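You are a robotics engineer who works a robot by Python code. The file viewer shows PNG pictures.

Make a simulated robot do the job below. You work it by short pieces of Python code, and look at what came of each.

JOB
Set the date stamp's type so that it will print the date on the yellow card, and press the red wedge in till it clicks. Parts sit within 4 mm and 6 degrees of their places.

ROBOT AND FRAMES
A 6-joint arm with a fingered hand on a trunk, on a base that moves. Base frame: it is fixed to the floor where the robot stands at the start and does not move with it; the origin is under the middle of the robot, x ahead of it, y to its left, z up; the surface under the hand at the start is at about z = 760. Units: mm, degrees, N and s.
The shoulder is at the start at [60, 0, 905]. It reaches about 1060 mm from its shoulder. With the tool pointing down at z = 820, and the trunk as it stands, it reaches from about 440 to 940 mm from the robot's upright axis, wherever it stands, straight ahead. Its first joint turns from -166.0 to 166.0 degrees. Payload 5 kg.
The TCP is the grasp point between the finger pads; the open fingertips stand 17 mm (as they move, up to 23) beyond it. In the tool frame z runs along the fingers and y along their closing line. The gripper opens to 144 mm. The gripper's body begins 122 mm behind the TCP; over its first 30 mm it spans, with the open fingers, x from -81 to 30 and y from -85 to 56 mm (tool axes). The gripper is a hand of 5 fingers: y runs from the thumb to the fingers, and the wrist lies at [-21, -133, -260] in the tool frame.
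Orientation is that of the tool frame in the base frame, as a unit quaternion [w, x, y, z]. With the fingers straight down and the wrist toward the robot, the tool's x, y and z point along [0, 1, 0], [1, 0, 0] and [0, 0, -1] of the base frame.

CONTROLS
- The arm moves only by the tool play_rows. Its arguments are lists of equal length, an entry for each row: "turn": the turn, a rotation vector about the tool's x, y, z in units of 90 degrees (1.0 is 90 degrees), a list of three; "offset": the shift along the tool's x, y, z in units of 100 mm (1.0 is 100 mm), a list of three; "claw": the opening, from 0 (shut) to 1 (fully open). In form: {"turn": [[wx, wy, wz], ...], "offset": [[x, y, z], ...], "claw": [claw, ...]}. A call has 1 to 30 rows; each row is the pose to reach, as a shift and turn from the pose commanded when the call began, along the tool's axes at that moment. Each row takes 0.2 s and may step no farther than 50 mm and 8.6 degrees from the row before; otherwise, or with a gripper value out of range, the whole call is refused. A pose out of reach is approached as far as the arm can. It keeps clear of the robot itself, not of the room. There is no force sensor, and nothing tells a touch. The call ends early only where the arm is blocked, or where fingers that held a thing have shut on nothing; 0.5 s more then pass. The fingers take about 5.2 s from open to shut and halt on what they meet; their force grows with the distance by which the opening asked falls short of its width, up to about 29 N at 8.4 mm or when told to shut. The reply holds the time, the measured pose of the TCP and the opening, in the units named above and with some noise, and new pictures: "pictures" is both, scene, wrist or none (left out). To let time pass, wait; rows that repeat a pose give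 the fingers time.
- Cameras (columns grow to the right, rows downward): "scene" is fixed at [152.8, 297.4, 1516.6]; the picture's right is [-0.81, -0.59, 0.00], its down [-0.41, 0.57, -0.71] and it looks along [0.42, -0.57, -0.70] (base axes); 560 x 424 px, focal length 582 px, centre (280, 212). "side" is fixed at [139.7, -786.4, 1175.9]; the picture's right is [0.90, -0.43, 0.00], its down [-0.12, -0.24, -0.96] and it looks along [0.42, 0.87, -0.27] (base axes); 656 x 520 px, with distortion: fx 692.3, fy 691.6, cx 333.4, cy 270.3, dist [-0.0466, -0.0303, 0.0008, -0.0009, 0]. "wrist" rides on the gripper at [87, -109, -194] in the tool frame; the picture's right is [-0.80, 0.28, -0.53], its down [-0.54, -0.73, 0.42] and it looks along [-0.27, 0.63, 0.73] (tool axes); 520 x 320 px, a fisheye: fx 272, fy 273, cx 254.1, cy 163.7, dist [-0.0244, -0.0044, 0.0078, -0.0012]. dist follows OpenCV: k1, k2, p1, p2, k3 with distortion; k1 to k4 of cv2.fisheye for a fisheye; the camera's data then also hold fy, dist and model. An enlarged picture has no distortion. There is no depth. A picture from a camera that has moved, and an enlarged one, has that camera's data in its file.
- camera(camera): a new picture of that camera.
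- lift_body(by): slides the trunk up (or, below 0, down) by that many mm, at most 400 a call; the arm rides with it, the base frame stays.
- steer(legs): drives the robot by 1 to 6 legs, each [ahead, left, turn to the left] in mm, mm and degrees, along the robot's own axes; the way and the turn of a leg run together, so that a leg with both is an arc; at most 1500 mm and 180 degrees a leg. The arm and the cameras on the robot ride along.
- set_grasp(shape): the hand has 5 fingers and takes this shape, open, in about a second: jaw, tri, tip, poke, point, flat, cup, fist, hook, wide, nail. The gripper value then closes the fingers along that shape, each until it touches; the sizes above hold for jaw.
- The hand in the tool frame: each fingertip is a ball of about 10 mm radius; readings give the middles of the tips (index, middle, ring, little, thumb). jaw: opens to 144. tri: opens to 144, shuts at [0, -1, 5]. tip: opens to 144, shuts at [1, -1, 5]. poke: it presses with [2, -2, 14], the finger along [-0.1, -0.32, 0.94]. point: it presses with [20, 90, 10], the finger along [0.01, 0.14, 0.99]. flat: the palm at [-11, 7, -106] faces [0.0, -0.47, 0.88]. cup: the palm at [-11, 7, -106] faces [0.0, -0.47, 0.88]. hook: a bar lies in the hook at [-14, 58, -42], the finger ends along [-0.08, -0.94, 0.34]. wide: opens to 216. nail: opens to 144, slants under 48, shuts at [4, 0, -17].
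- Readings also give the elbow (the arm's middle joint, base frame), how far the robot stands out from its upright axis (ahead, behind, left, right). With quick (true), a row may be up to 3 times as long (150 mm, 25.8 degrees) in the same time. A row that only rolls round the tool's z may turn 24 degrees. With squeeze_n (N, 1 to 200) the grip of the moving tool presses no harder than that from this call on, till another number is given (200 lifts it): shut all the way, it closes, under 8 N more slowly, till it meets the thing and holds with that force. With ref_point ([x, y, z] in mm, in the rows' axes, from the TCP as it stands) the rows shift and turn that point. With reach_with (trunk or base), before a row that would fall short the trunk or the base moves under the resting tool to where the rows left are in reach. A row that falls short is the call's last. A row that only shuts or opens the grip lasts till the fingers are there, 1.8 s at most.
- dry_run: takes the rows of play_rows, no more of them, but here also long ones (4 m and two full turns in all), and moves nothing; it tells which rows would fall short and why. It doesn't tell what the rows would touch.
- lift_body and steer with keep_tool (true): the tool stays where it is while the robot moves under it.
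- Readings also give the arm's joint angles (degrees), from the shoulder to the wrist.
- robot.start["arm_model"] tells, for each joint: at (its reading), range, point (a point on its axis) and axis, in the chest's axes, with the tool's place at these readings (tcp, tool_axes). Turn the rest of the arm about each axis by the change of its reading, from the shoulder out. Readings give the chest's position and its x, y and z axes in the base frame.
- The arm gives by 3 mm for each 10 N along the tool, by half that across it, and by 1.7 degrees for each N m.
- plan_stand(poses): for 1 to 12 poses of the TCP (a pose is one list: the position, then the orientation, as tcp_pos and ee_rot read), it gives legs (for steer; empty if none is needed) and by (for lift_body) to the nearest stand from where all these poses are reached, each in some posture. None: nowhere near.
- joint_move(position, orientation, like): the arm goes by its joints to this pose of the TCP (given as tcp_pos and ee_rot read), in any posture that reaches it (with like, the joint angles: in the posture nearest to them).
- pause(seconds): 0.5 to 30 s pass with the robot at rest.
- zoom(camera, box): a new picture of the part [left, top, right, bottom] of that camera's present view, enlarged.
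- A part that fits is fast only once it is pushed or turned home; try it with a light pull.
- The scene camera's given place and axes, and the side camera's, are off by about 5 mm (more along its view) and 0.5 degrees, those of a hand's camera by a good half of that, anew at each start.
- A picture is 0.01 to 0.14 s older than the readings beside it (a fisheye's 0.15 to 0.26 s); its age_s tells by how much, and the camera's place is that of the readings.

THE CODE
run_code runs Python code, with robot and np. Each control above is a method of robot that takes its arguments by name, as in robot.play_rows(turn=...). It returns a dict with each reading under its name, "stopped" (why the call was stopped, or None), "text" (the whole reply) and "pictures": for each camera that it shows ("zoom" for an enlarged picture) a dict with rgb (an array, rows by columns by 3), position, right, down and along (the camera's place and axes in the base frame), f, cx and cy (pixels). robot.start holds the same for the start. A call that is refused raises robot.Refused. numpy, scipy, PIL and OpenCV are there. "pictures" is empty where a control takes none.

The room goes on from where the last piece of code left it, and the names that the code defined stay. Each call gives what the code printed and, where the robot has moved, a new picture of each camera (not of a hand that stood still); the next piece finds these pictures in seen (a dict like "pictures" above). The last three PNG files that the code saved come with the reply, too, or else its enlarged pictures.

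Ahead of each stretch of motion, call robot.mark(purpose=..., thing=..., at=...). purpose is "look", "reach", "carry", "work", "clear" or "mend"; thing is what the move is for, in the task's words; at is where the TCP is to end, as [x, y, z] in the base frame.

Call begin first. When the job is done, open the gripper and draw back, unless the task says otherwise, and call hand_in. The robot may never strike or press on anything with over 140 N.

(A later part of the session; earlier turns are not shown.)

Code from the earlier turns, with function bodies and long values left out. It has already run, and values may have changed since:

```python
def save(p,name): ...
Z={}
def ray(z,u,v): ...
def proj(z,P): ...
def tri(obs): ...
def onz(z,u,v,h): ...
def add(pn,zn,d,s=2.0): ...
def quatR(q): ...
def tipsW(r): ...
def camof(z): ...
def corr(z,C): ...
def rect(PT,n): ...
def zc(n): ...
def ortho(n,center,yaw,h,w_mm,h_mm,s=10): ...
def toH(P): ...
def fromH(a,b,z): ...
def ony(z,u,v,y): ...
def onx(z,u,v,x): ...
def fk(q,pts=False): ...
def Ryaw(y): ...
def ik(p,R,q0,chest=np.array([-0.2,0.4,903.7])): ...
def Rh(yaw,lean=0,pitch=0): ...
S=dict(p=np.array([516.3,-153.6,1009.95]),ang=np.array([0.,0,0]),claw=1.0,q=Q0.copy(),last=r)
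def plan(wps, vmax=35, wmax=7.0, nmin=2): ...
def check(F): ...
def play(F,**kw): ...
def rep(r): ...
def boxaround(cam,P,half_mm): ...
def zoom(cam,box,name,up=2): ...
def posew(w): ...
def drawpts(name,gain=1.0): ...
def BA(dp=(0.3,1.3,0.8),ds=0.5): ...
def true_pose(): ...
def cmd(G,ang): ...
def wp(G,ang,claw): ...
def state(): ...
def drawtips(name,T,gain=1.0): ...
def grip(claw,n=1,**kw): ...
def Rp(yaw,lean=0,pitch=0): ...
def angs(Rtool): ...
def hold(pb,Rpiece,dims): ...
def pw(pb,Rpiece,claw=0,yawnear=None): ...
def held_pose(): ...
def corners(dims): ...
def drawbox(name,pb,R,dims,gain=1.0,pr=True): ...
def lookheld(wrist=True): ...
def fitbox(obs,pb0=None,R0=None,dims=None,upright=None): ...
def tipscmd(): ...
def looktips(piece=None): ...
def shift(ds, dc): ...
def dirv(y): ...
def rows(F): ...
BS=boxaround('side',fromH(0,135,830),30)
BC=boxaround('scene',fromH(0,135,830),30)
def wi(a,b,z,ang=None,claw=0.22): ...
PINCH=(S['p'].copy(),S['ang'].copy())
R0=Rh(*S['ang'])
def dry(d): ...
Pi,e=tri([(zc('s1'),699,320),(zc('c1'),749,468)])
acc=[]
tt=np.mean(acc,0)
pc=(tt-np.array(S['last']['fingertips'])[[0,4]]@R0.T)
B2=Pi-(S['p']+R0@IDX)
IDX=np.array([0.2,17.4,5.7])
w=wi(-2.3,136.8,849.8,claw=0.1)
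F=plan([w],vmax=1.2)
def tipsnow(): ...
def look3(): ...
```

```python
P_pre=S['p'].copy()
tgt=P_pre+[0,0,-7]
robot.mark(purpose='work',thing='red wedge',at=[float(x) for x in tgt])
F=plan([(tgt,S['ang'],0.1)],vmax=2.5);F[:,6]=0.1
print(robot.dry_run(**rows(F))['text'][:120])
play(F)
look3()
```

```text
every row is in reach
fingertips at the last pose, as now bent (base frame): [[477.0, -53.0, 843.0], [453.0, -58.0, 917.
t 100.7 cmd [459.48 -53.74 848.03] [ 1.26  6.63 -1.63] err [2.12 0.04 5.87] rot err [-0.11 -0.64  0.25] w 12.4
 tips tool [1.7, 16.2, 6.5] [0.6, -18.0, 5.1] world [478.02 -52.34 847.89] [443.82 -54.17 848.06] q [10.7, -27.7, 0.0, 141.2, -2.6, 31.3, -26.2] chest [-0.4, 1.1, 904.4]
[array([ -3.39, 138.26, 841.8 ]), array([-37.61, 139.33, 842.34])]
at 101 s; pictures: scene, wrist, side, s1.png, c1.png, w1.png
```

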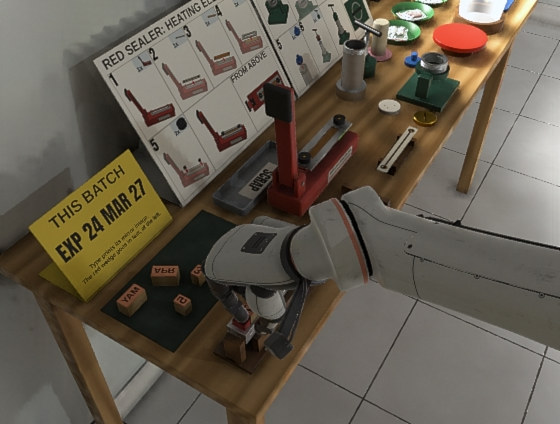

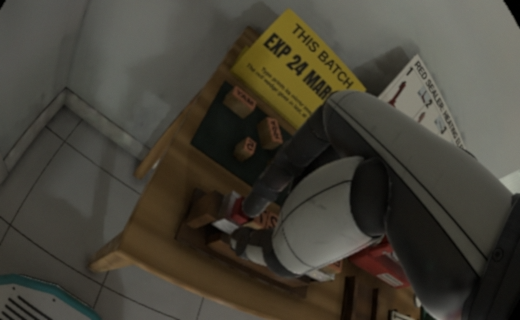

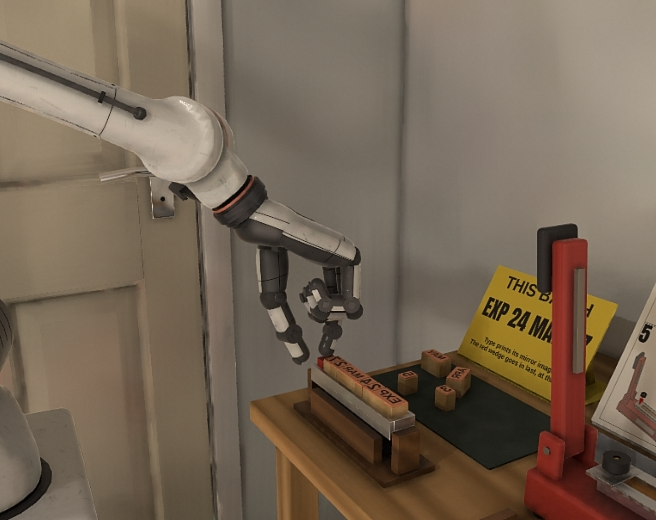

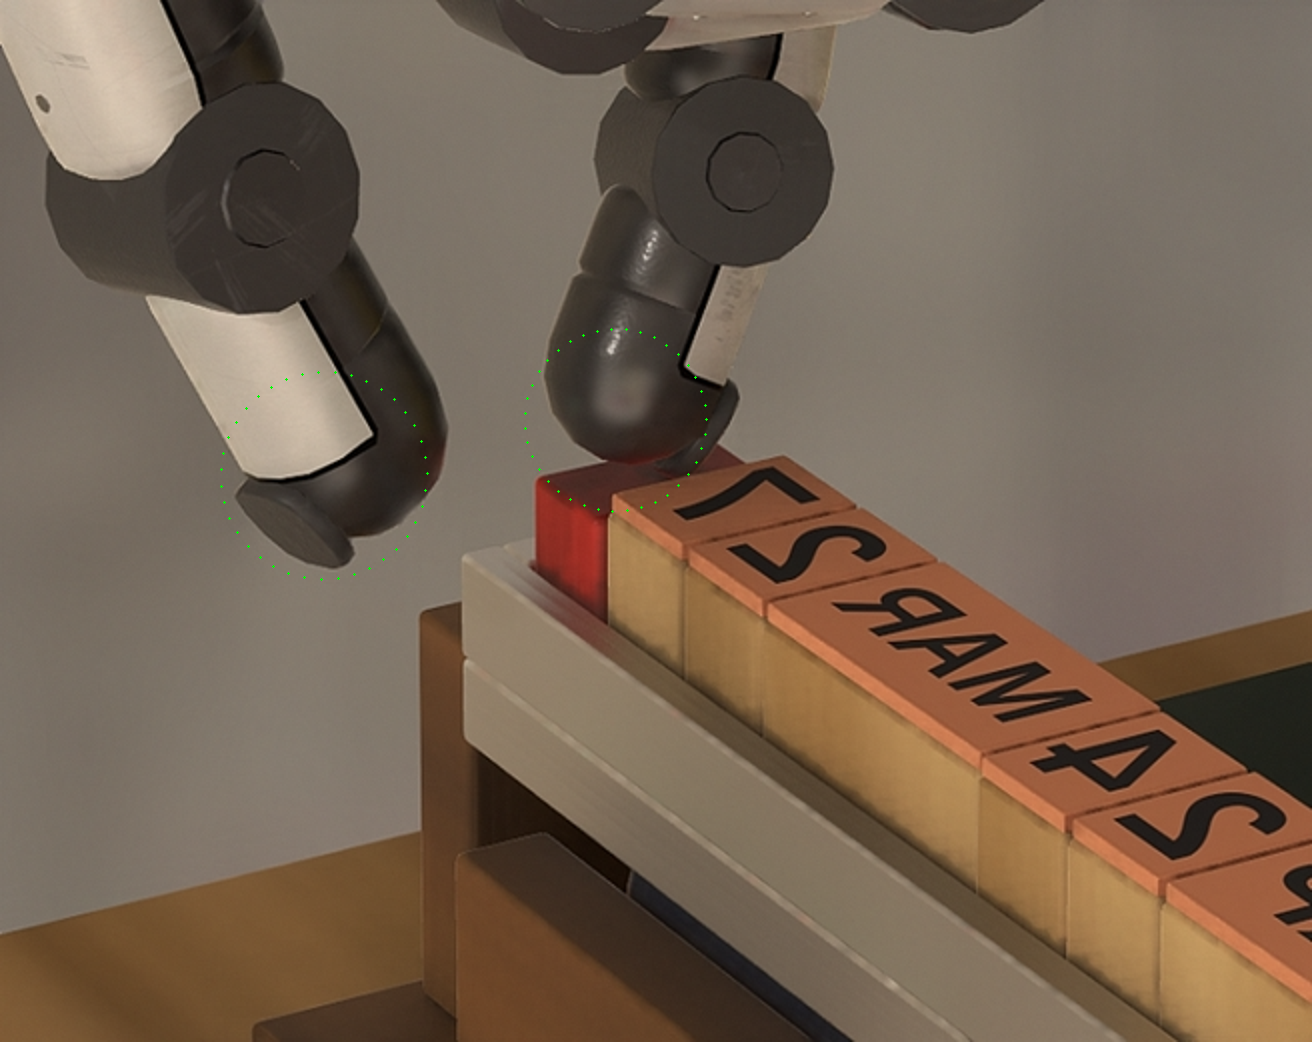

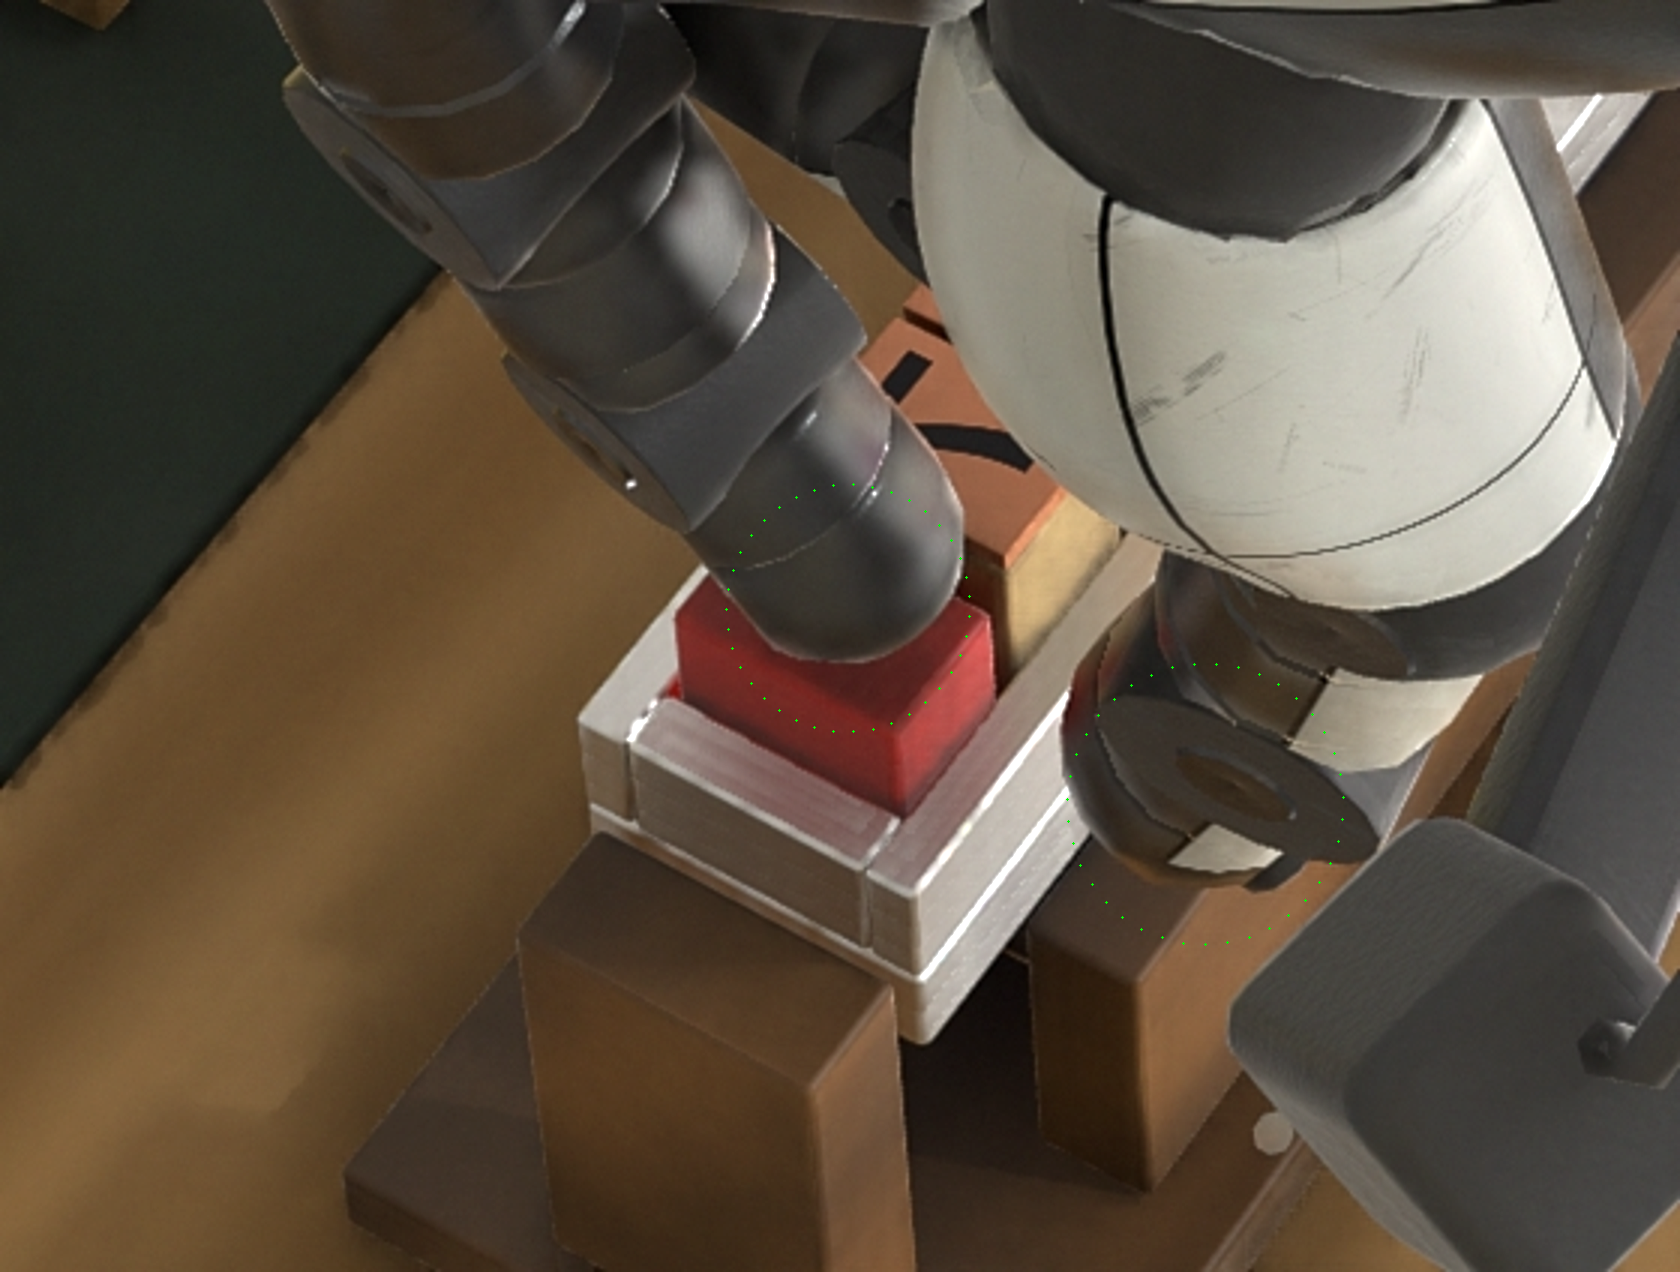

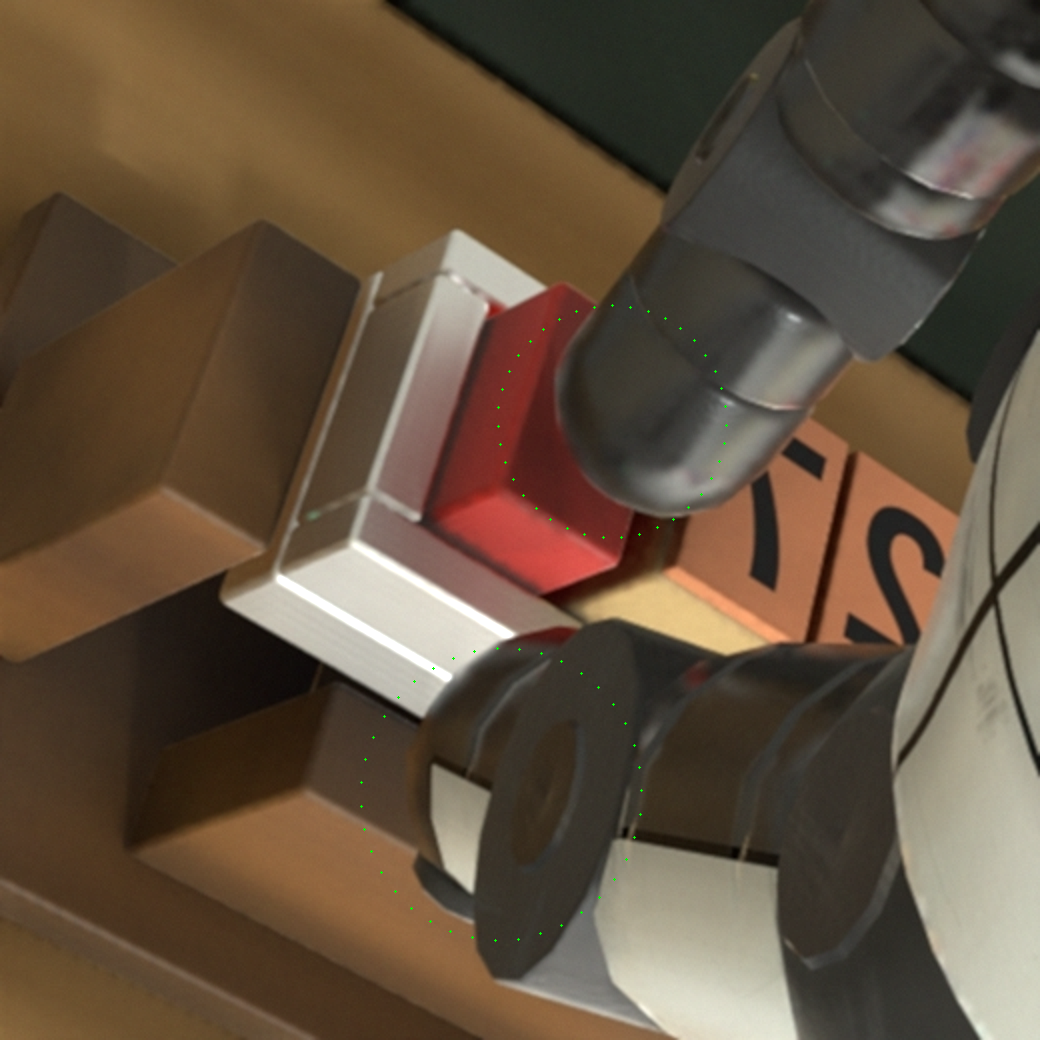

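```python
Z['s_press']=Z['s1']
pp=PINCH[0]+np.array([0.0,0.9,-0.7]);A=S['ang'].copy()
W=[(P_pre+[0.5,0,1.5],A,0.1),(np.r_[pp[0]-8,pp[1],858.0],A,0.22),(np.r_[pp[:2],851],A,0.22),(pp,A,0.22)]
robot.mark(purpose='reach',thing='red wedge',at=[float(x) for x in pp])
F=plan(W,vmax=7)
F[:2,6]=0.1;F[2:,6]=0.22
print(F)
print(robot.dry_run(**rows(F))['text'][:120])
play(F)
B2=np.array([0.9,0.3,0.4])
look3()
```

```text
[[459.49 -53.74 849.63   1.26   6.63  -1.63   0.1 ]
 [459.67 -53.74 854.43   1.26   6.63  -1.63   0.1 ]
 [464.09 -53.9  857.49   1.26   6.63  -1.63   0.22]
 [470.48 -54.11 857.95   1.26   6.63  -1.63   0.22]
 [476.55 -54.14 856.5    1.26   6.63  -1.63   0.22]
 [480.53 -54.14 851.63   1.26   6.63  -1.63   0.22]
 [480.6  -54.14 845.23   1.26   6.63  -1.63   0.22]
 [480.6  -54.14 840.42   1.26   6.63  -1.63   0.22]
 [480.6  -54.14 838.82   1.26   6.63  -1.63   0.22]]
every row is in reach
fingertips at the last pose, as now bent (base frame): [[497.0, -54.0, 834.0], [474.0, -59.0, 907.
t 103.0 cmd [480.6  -54.14 838.82] [ 1.26  6.63 -1.63] err [ 0.3   1.14 -0.32] rot err [-0.2   0.09  0.21] w 31.8
 tips tool [2.5, 25.2, 5.5] [-0.8, -27.0, 4.8] world [506.19 -50.52 833.42] [454.08 -55.06 833.11] q [9.8, -22.6, 0.0, 139.5, -2.8, 27.9, -23.8] chest [-0.1, 1.0, 904.1]
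[array([ 26.06, 136.33, 834.19]), array([-26.25, 136.18, 833.78])]
at 103 s; pictures: scene, wrist, side, s1.png, c1.png, w1.png
```

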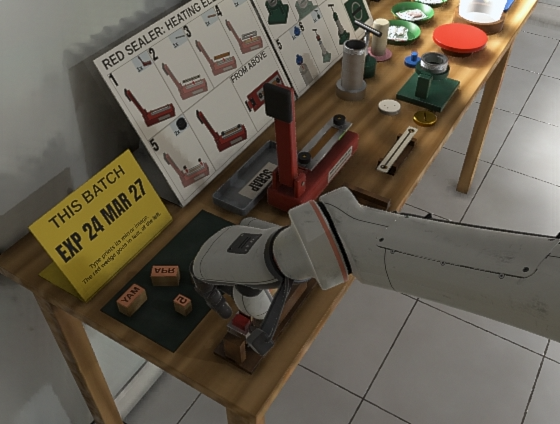

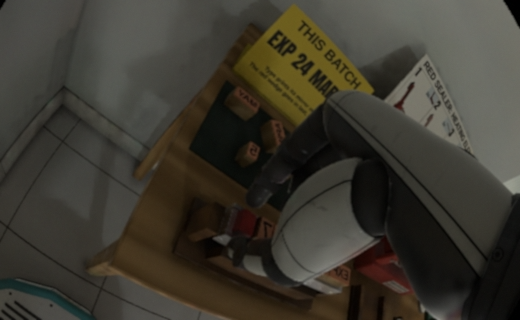

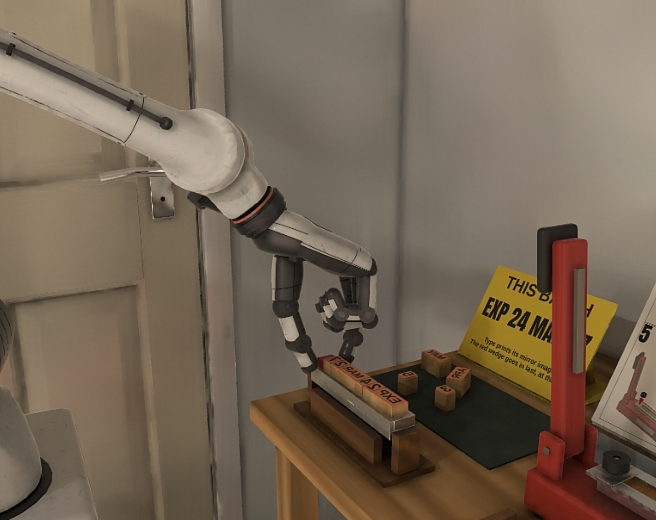

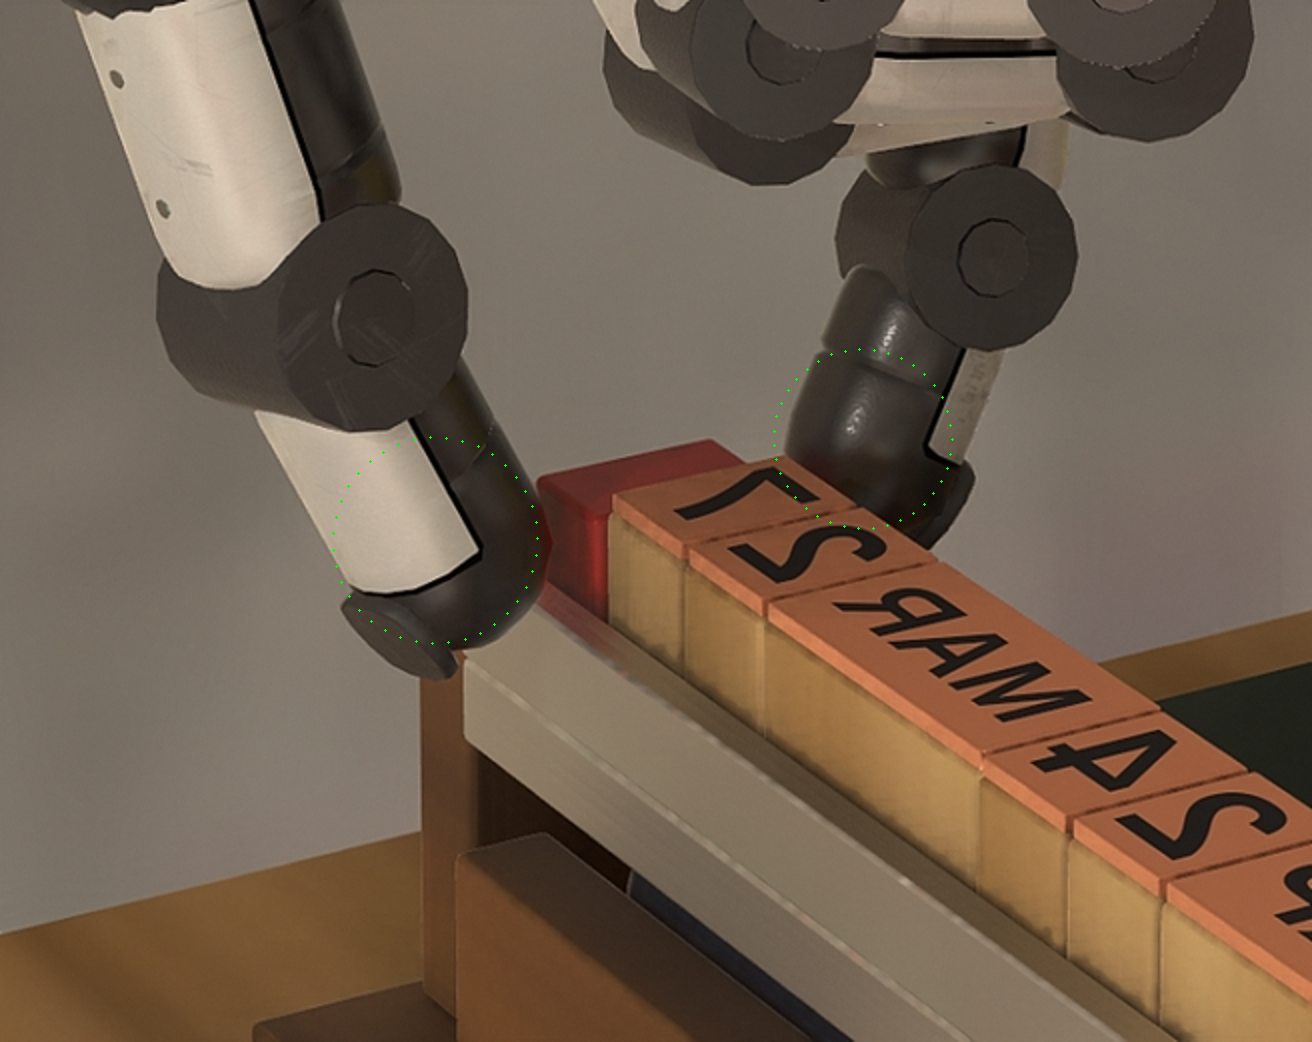

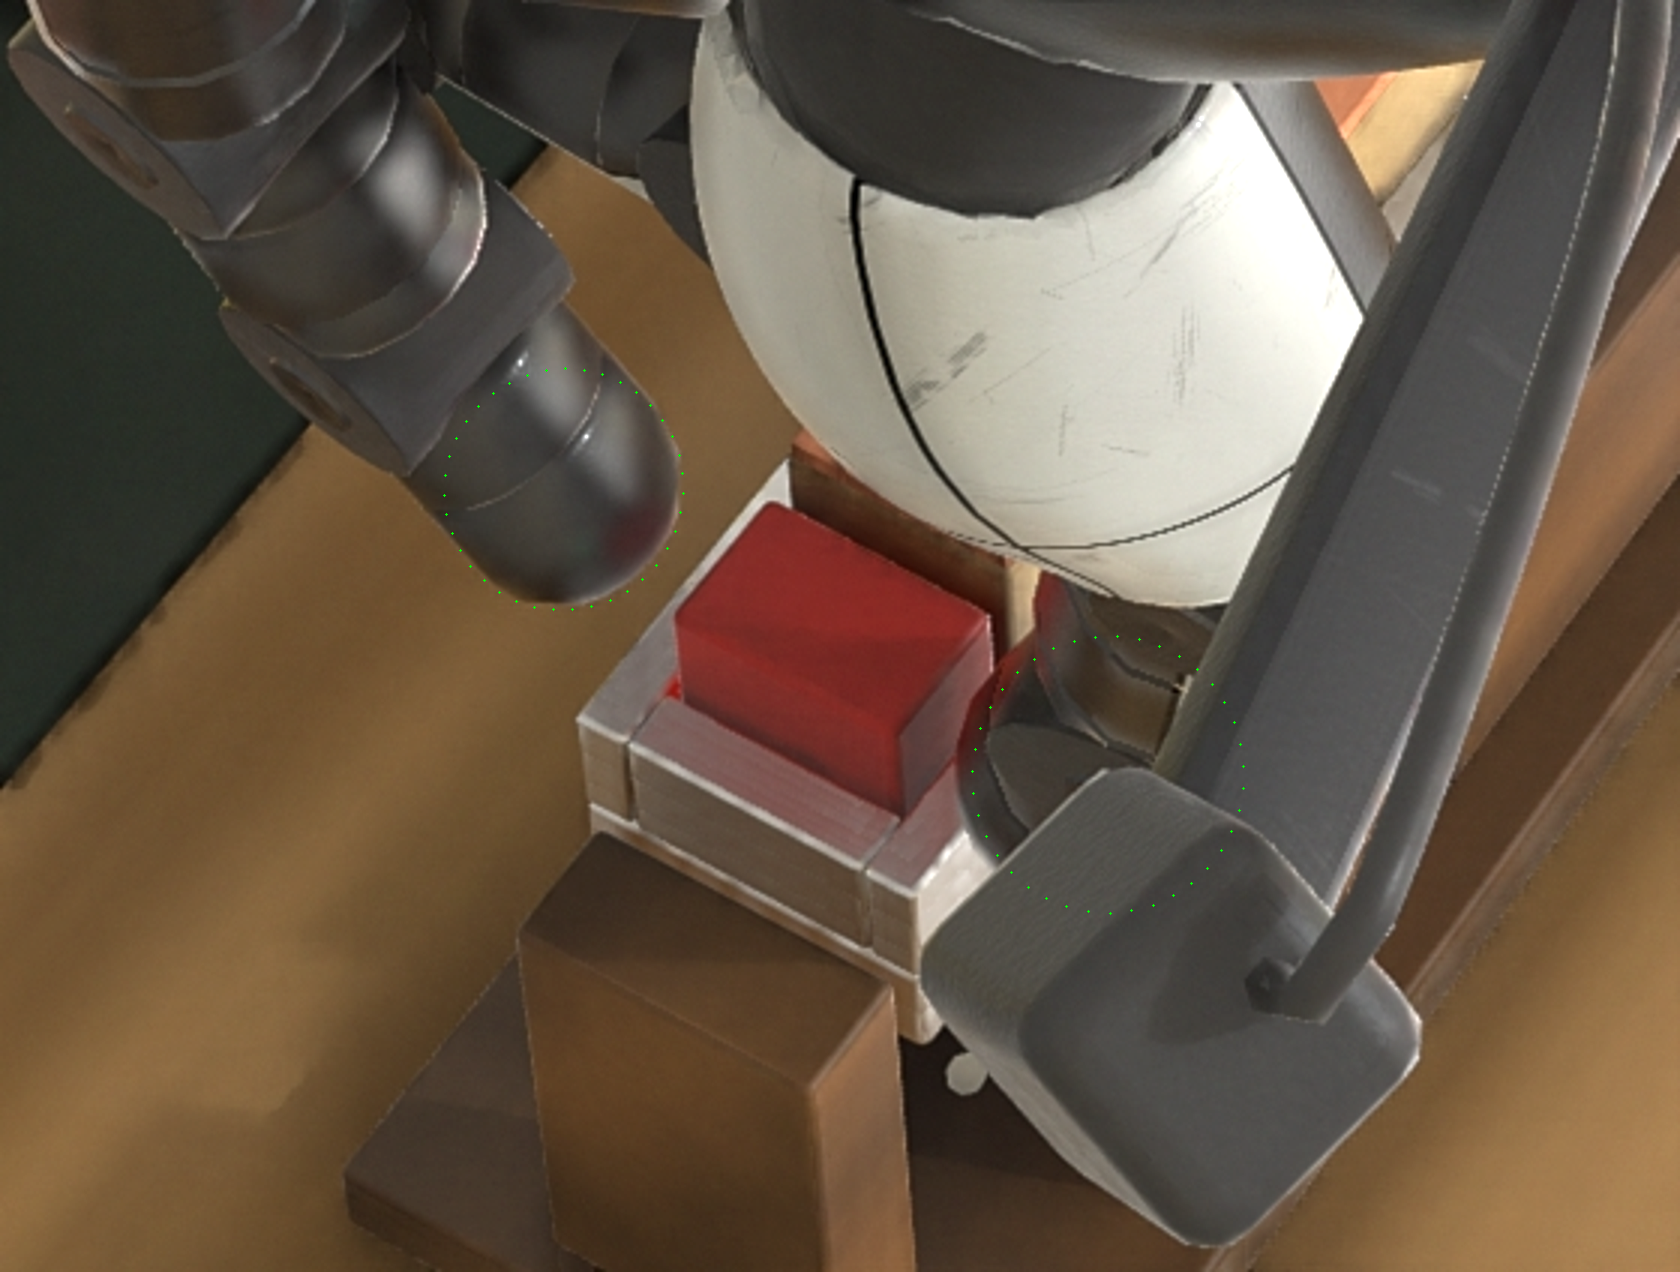

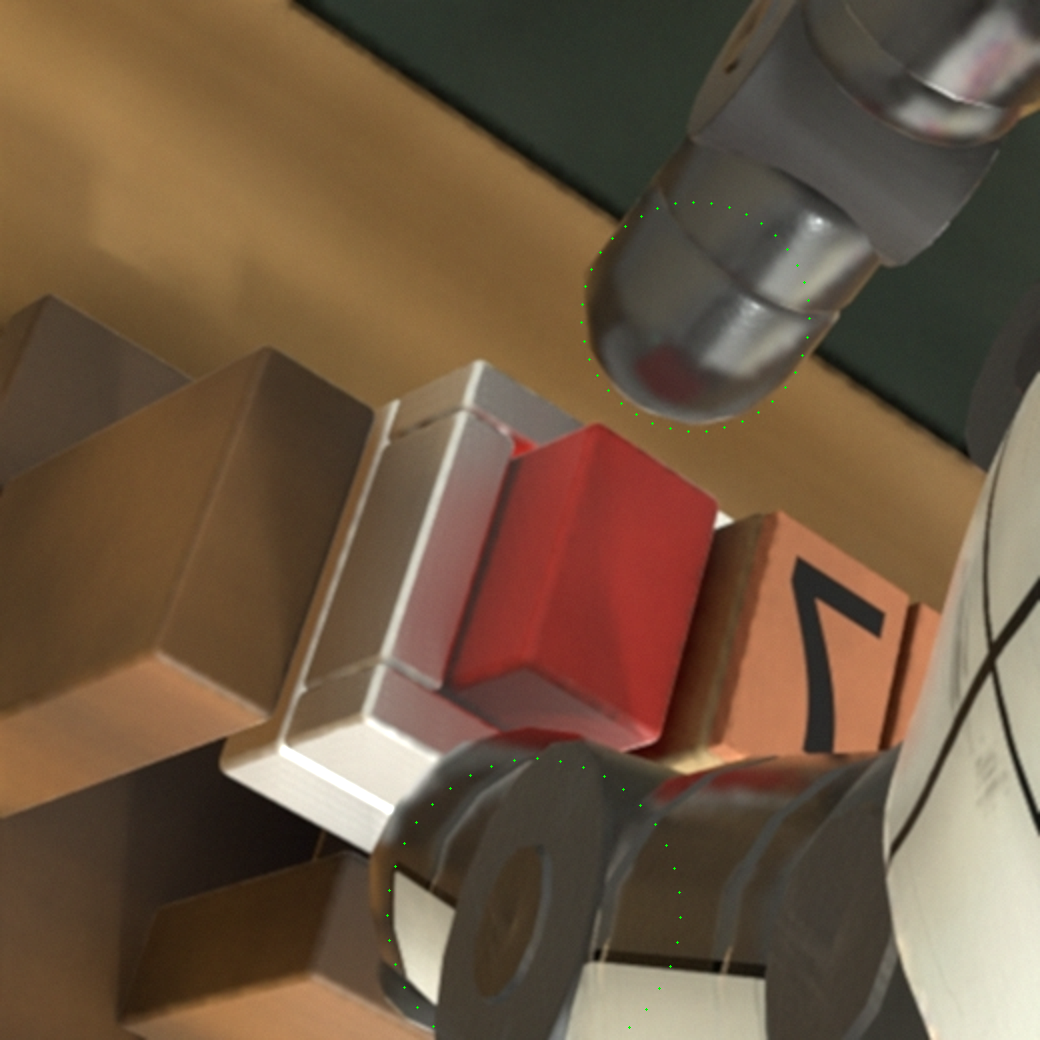

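```python
Z['s_home']=Z['s1'];Z['c_home']=Z['c1']
robot.mark(purpose='work',thing='red wedge',at=[float(x) for x in S['p']+[-0.4,0,3.3]])
p1=S['p']+[-0.4,0,0.7]
play(np.array([np.r_[p1,S['ang'],0.0]]*2),squeeze_n=3)
look3()
```

```text
t 105.1 cmd [480.2  -54.14 839.52] [ 1.26  6.63 -1.63] err [0.1  0.64 0.78] rot err [-0.12  0.01  0.21] w 20.5
 tips tool [3.7, 17.4, 5.1] [0.9, -23.2, 3.5] world [497.76 -49.97 835.29] [457.21 -53.61 836.06] q [9.8, -22.8, 0.0, 139.4, -2.9, 28.2, -23.9] chest [-0.1, 1.1, 904.2]
[array([ 17.94, 138.05, 834.92]), array([-22.78, 137.83, 835.68])]
at 105 s; pictures: scene, wrist, side, s1.png, c1.png, w1.png
```

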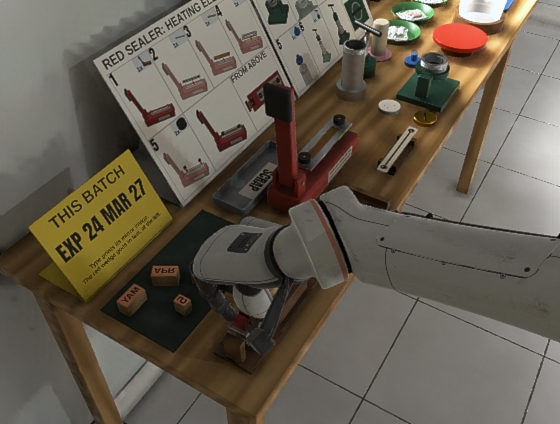

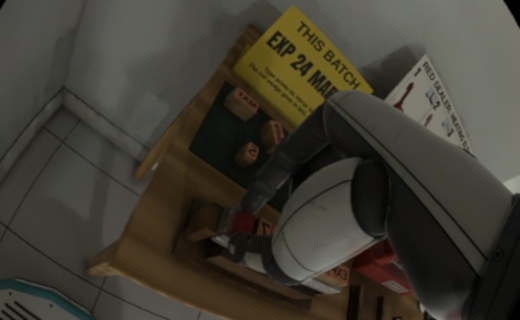

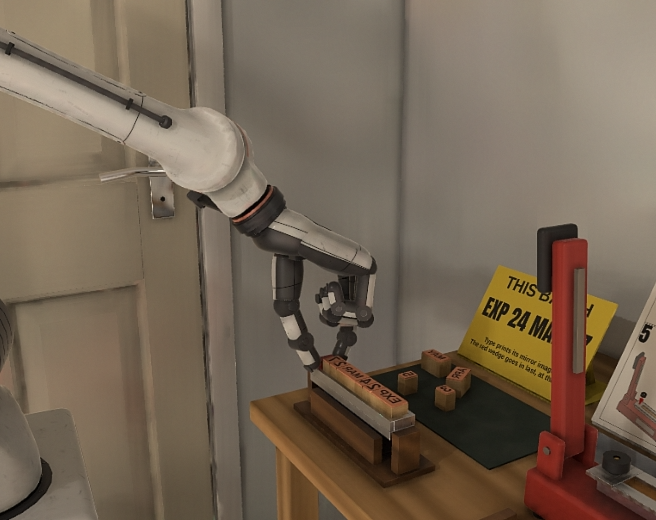

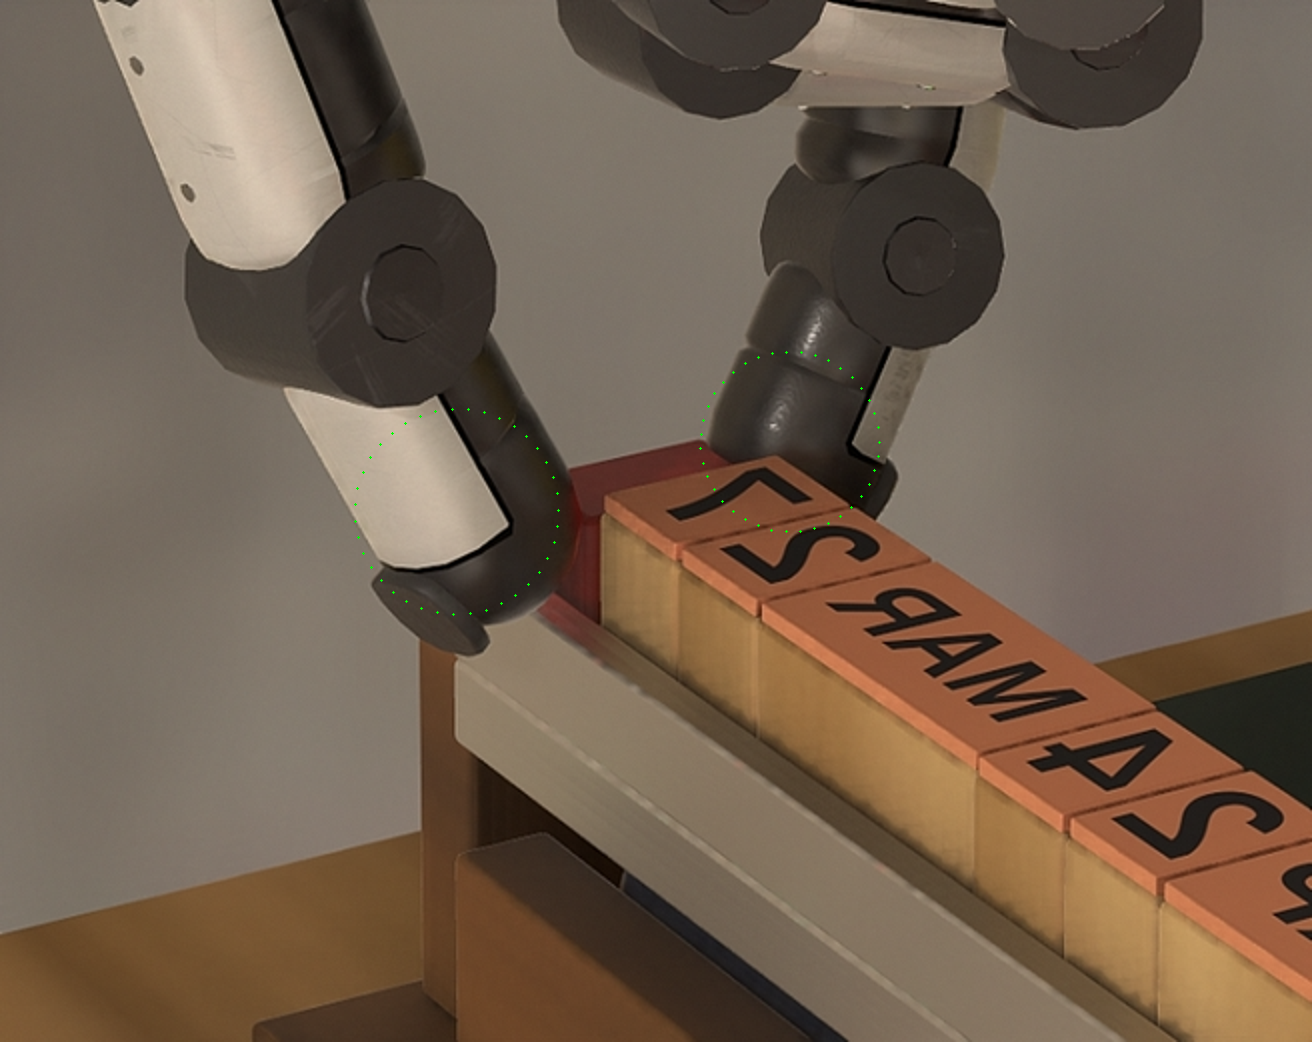

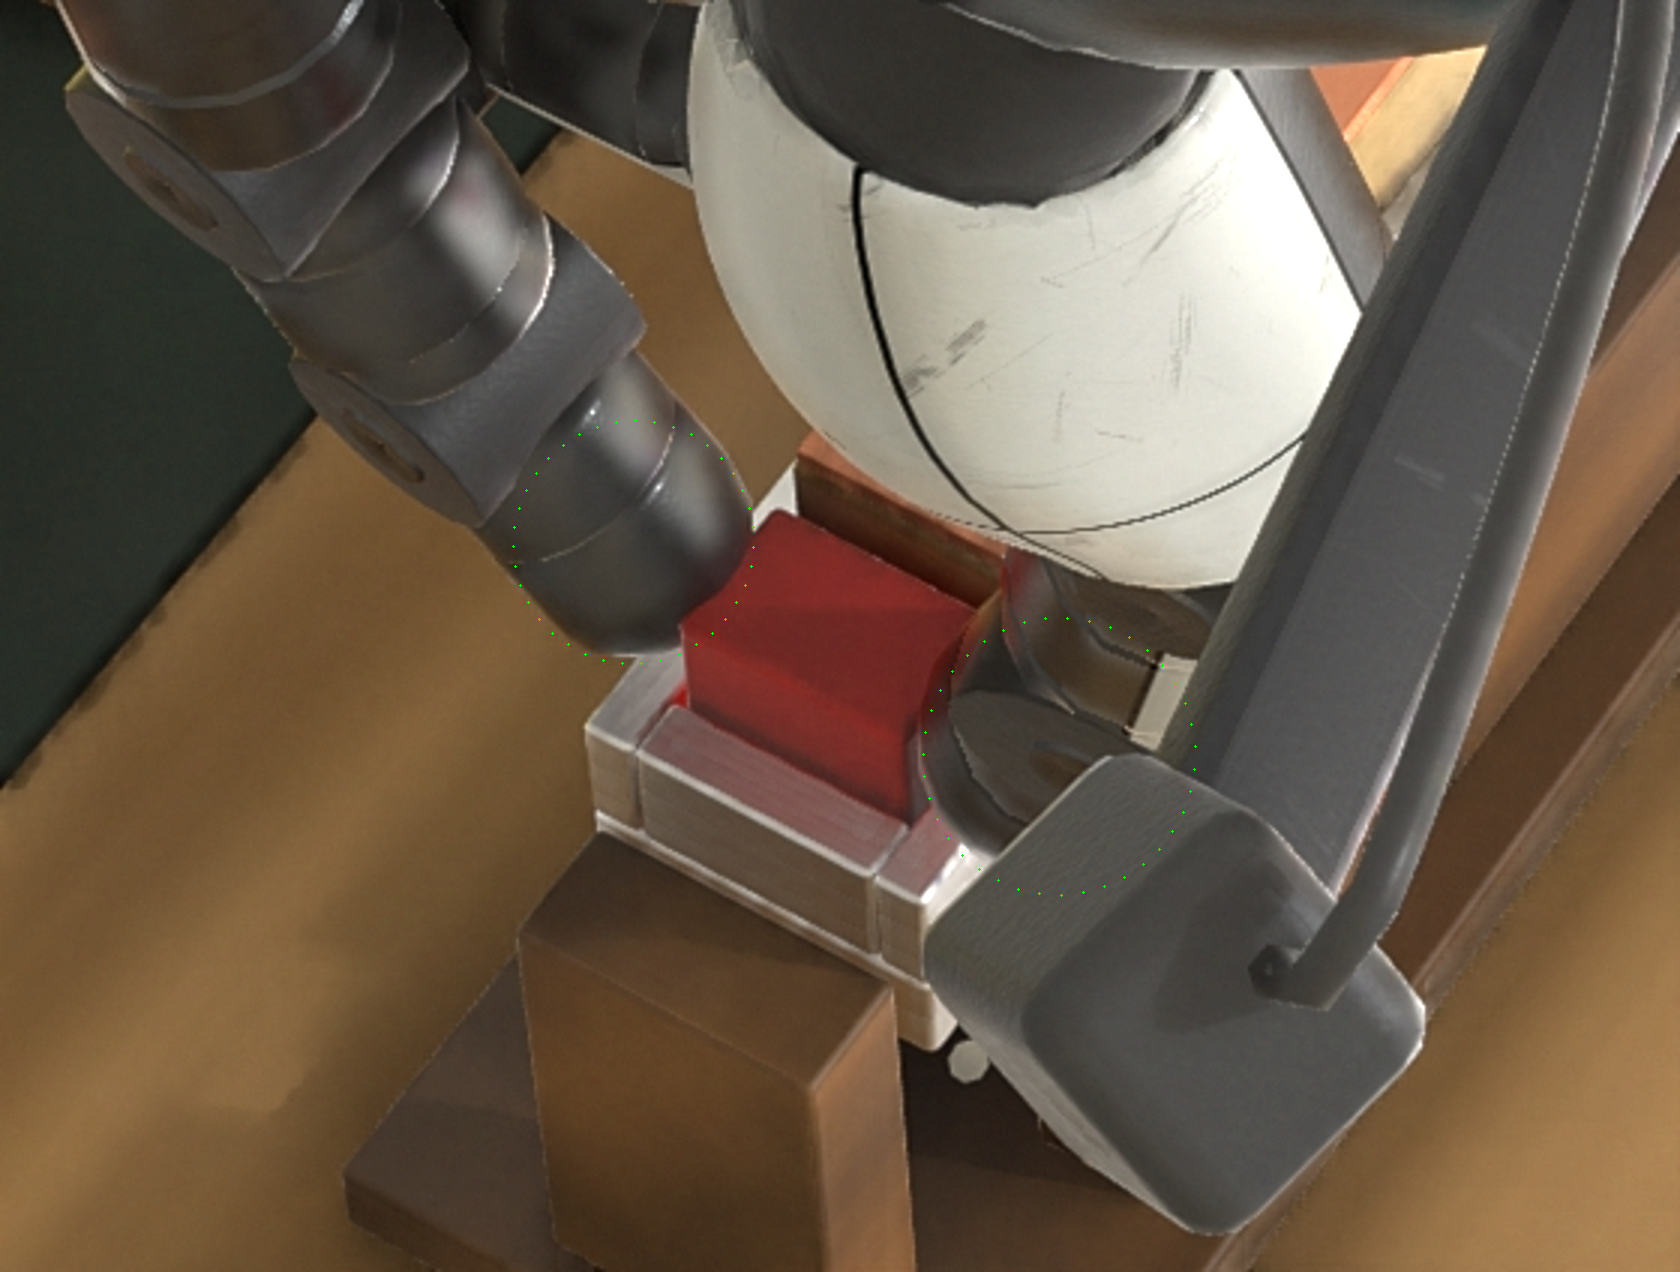

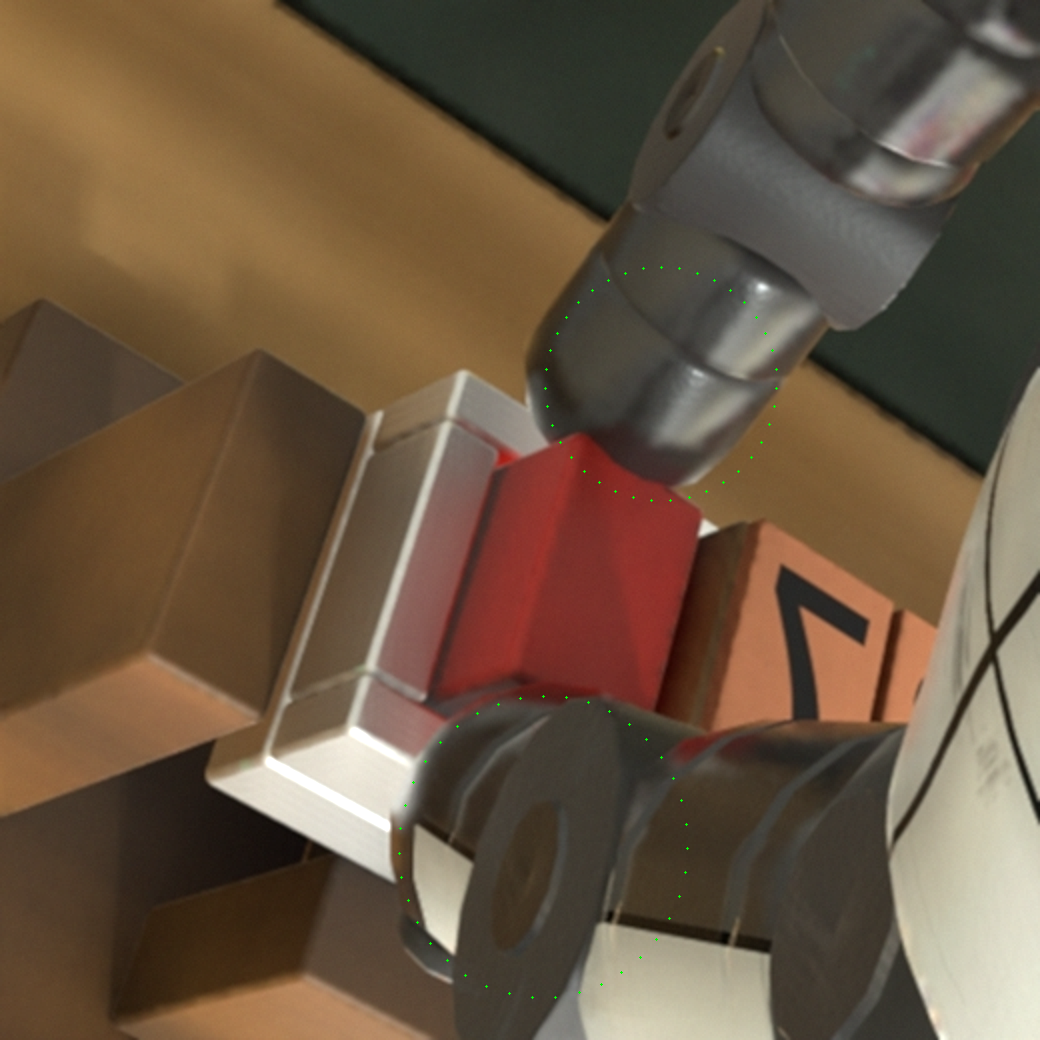

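```python
Z['s_pinch']=Z['s1']
p1=S['p'].copy()
F=plan([(p1+[0,0,2.2],S['ang'],0)],vmax=2.5);F[:,6]=0
play(F)
look3()
```

```text
t 106.0 cmd [480.2  -54.14 841.72] [ 1.26  6.63 -1.63] err [ 0.3  -1.06  0.68] rot err [-0.12  0.01  0.21] w 21.3
 tips tool [1.6, 17.0, 5.0] [-1.2, -23.2, 4.3] world [497.61 -53.76 837.73] [457.48 -57.49 837.62] q [10.0, -22.9, 0.0, 139.2, -2.7, 28.6, -24.4] chest [-0.1, 1.0, 904.1]
[array([ 17.41, 136.01, 837.45]), array([-22.89, 135.65, 837.33])]
at 106 s; pictures: scene, wrist, side, s1.png, c1.png, w1.png
```

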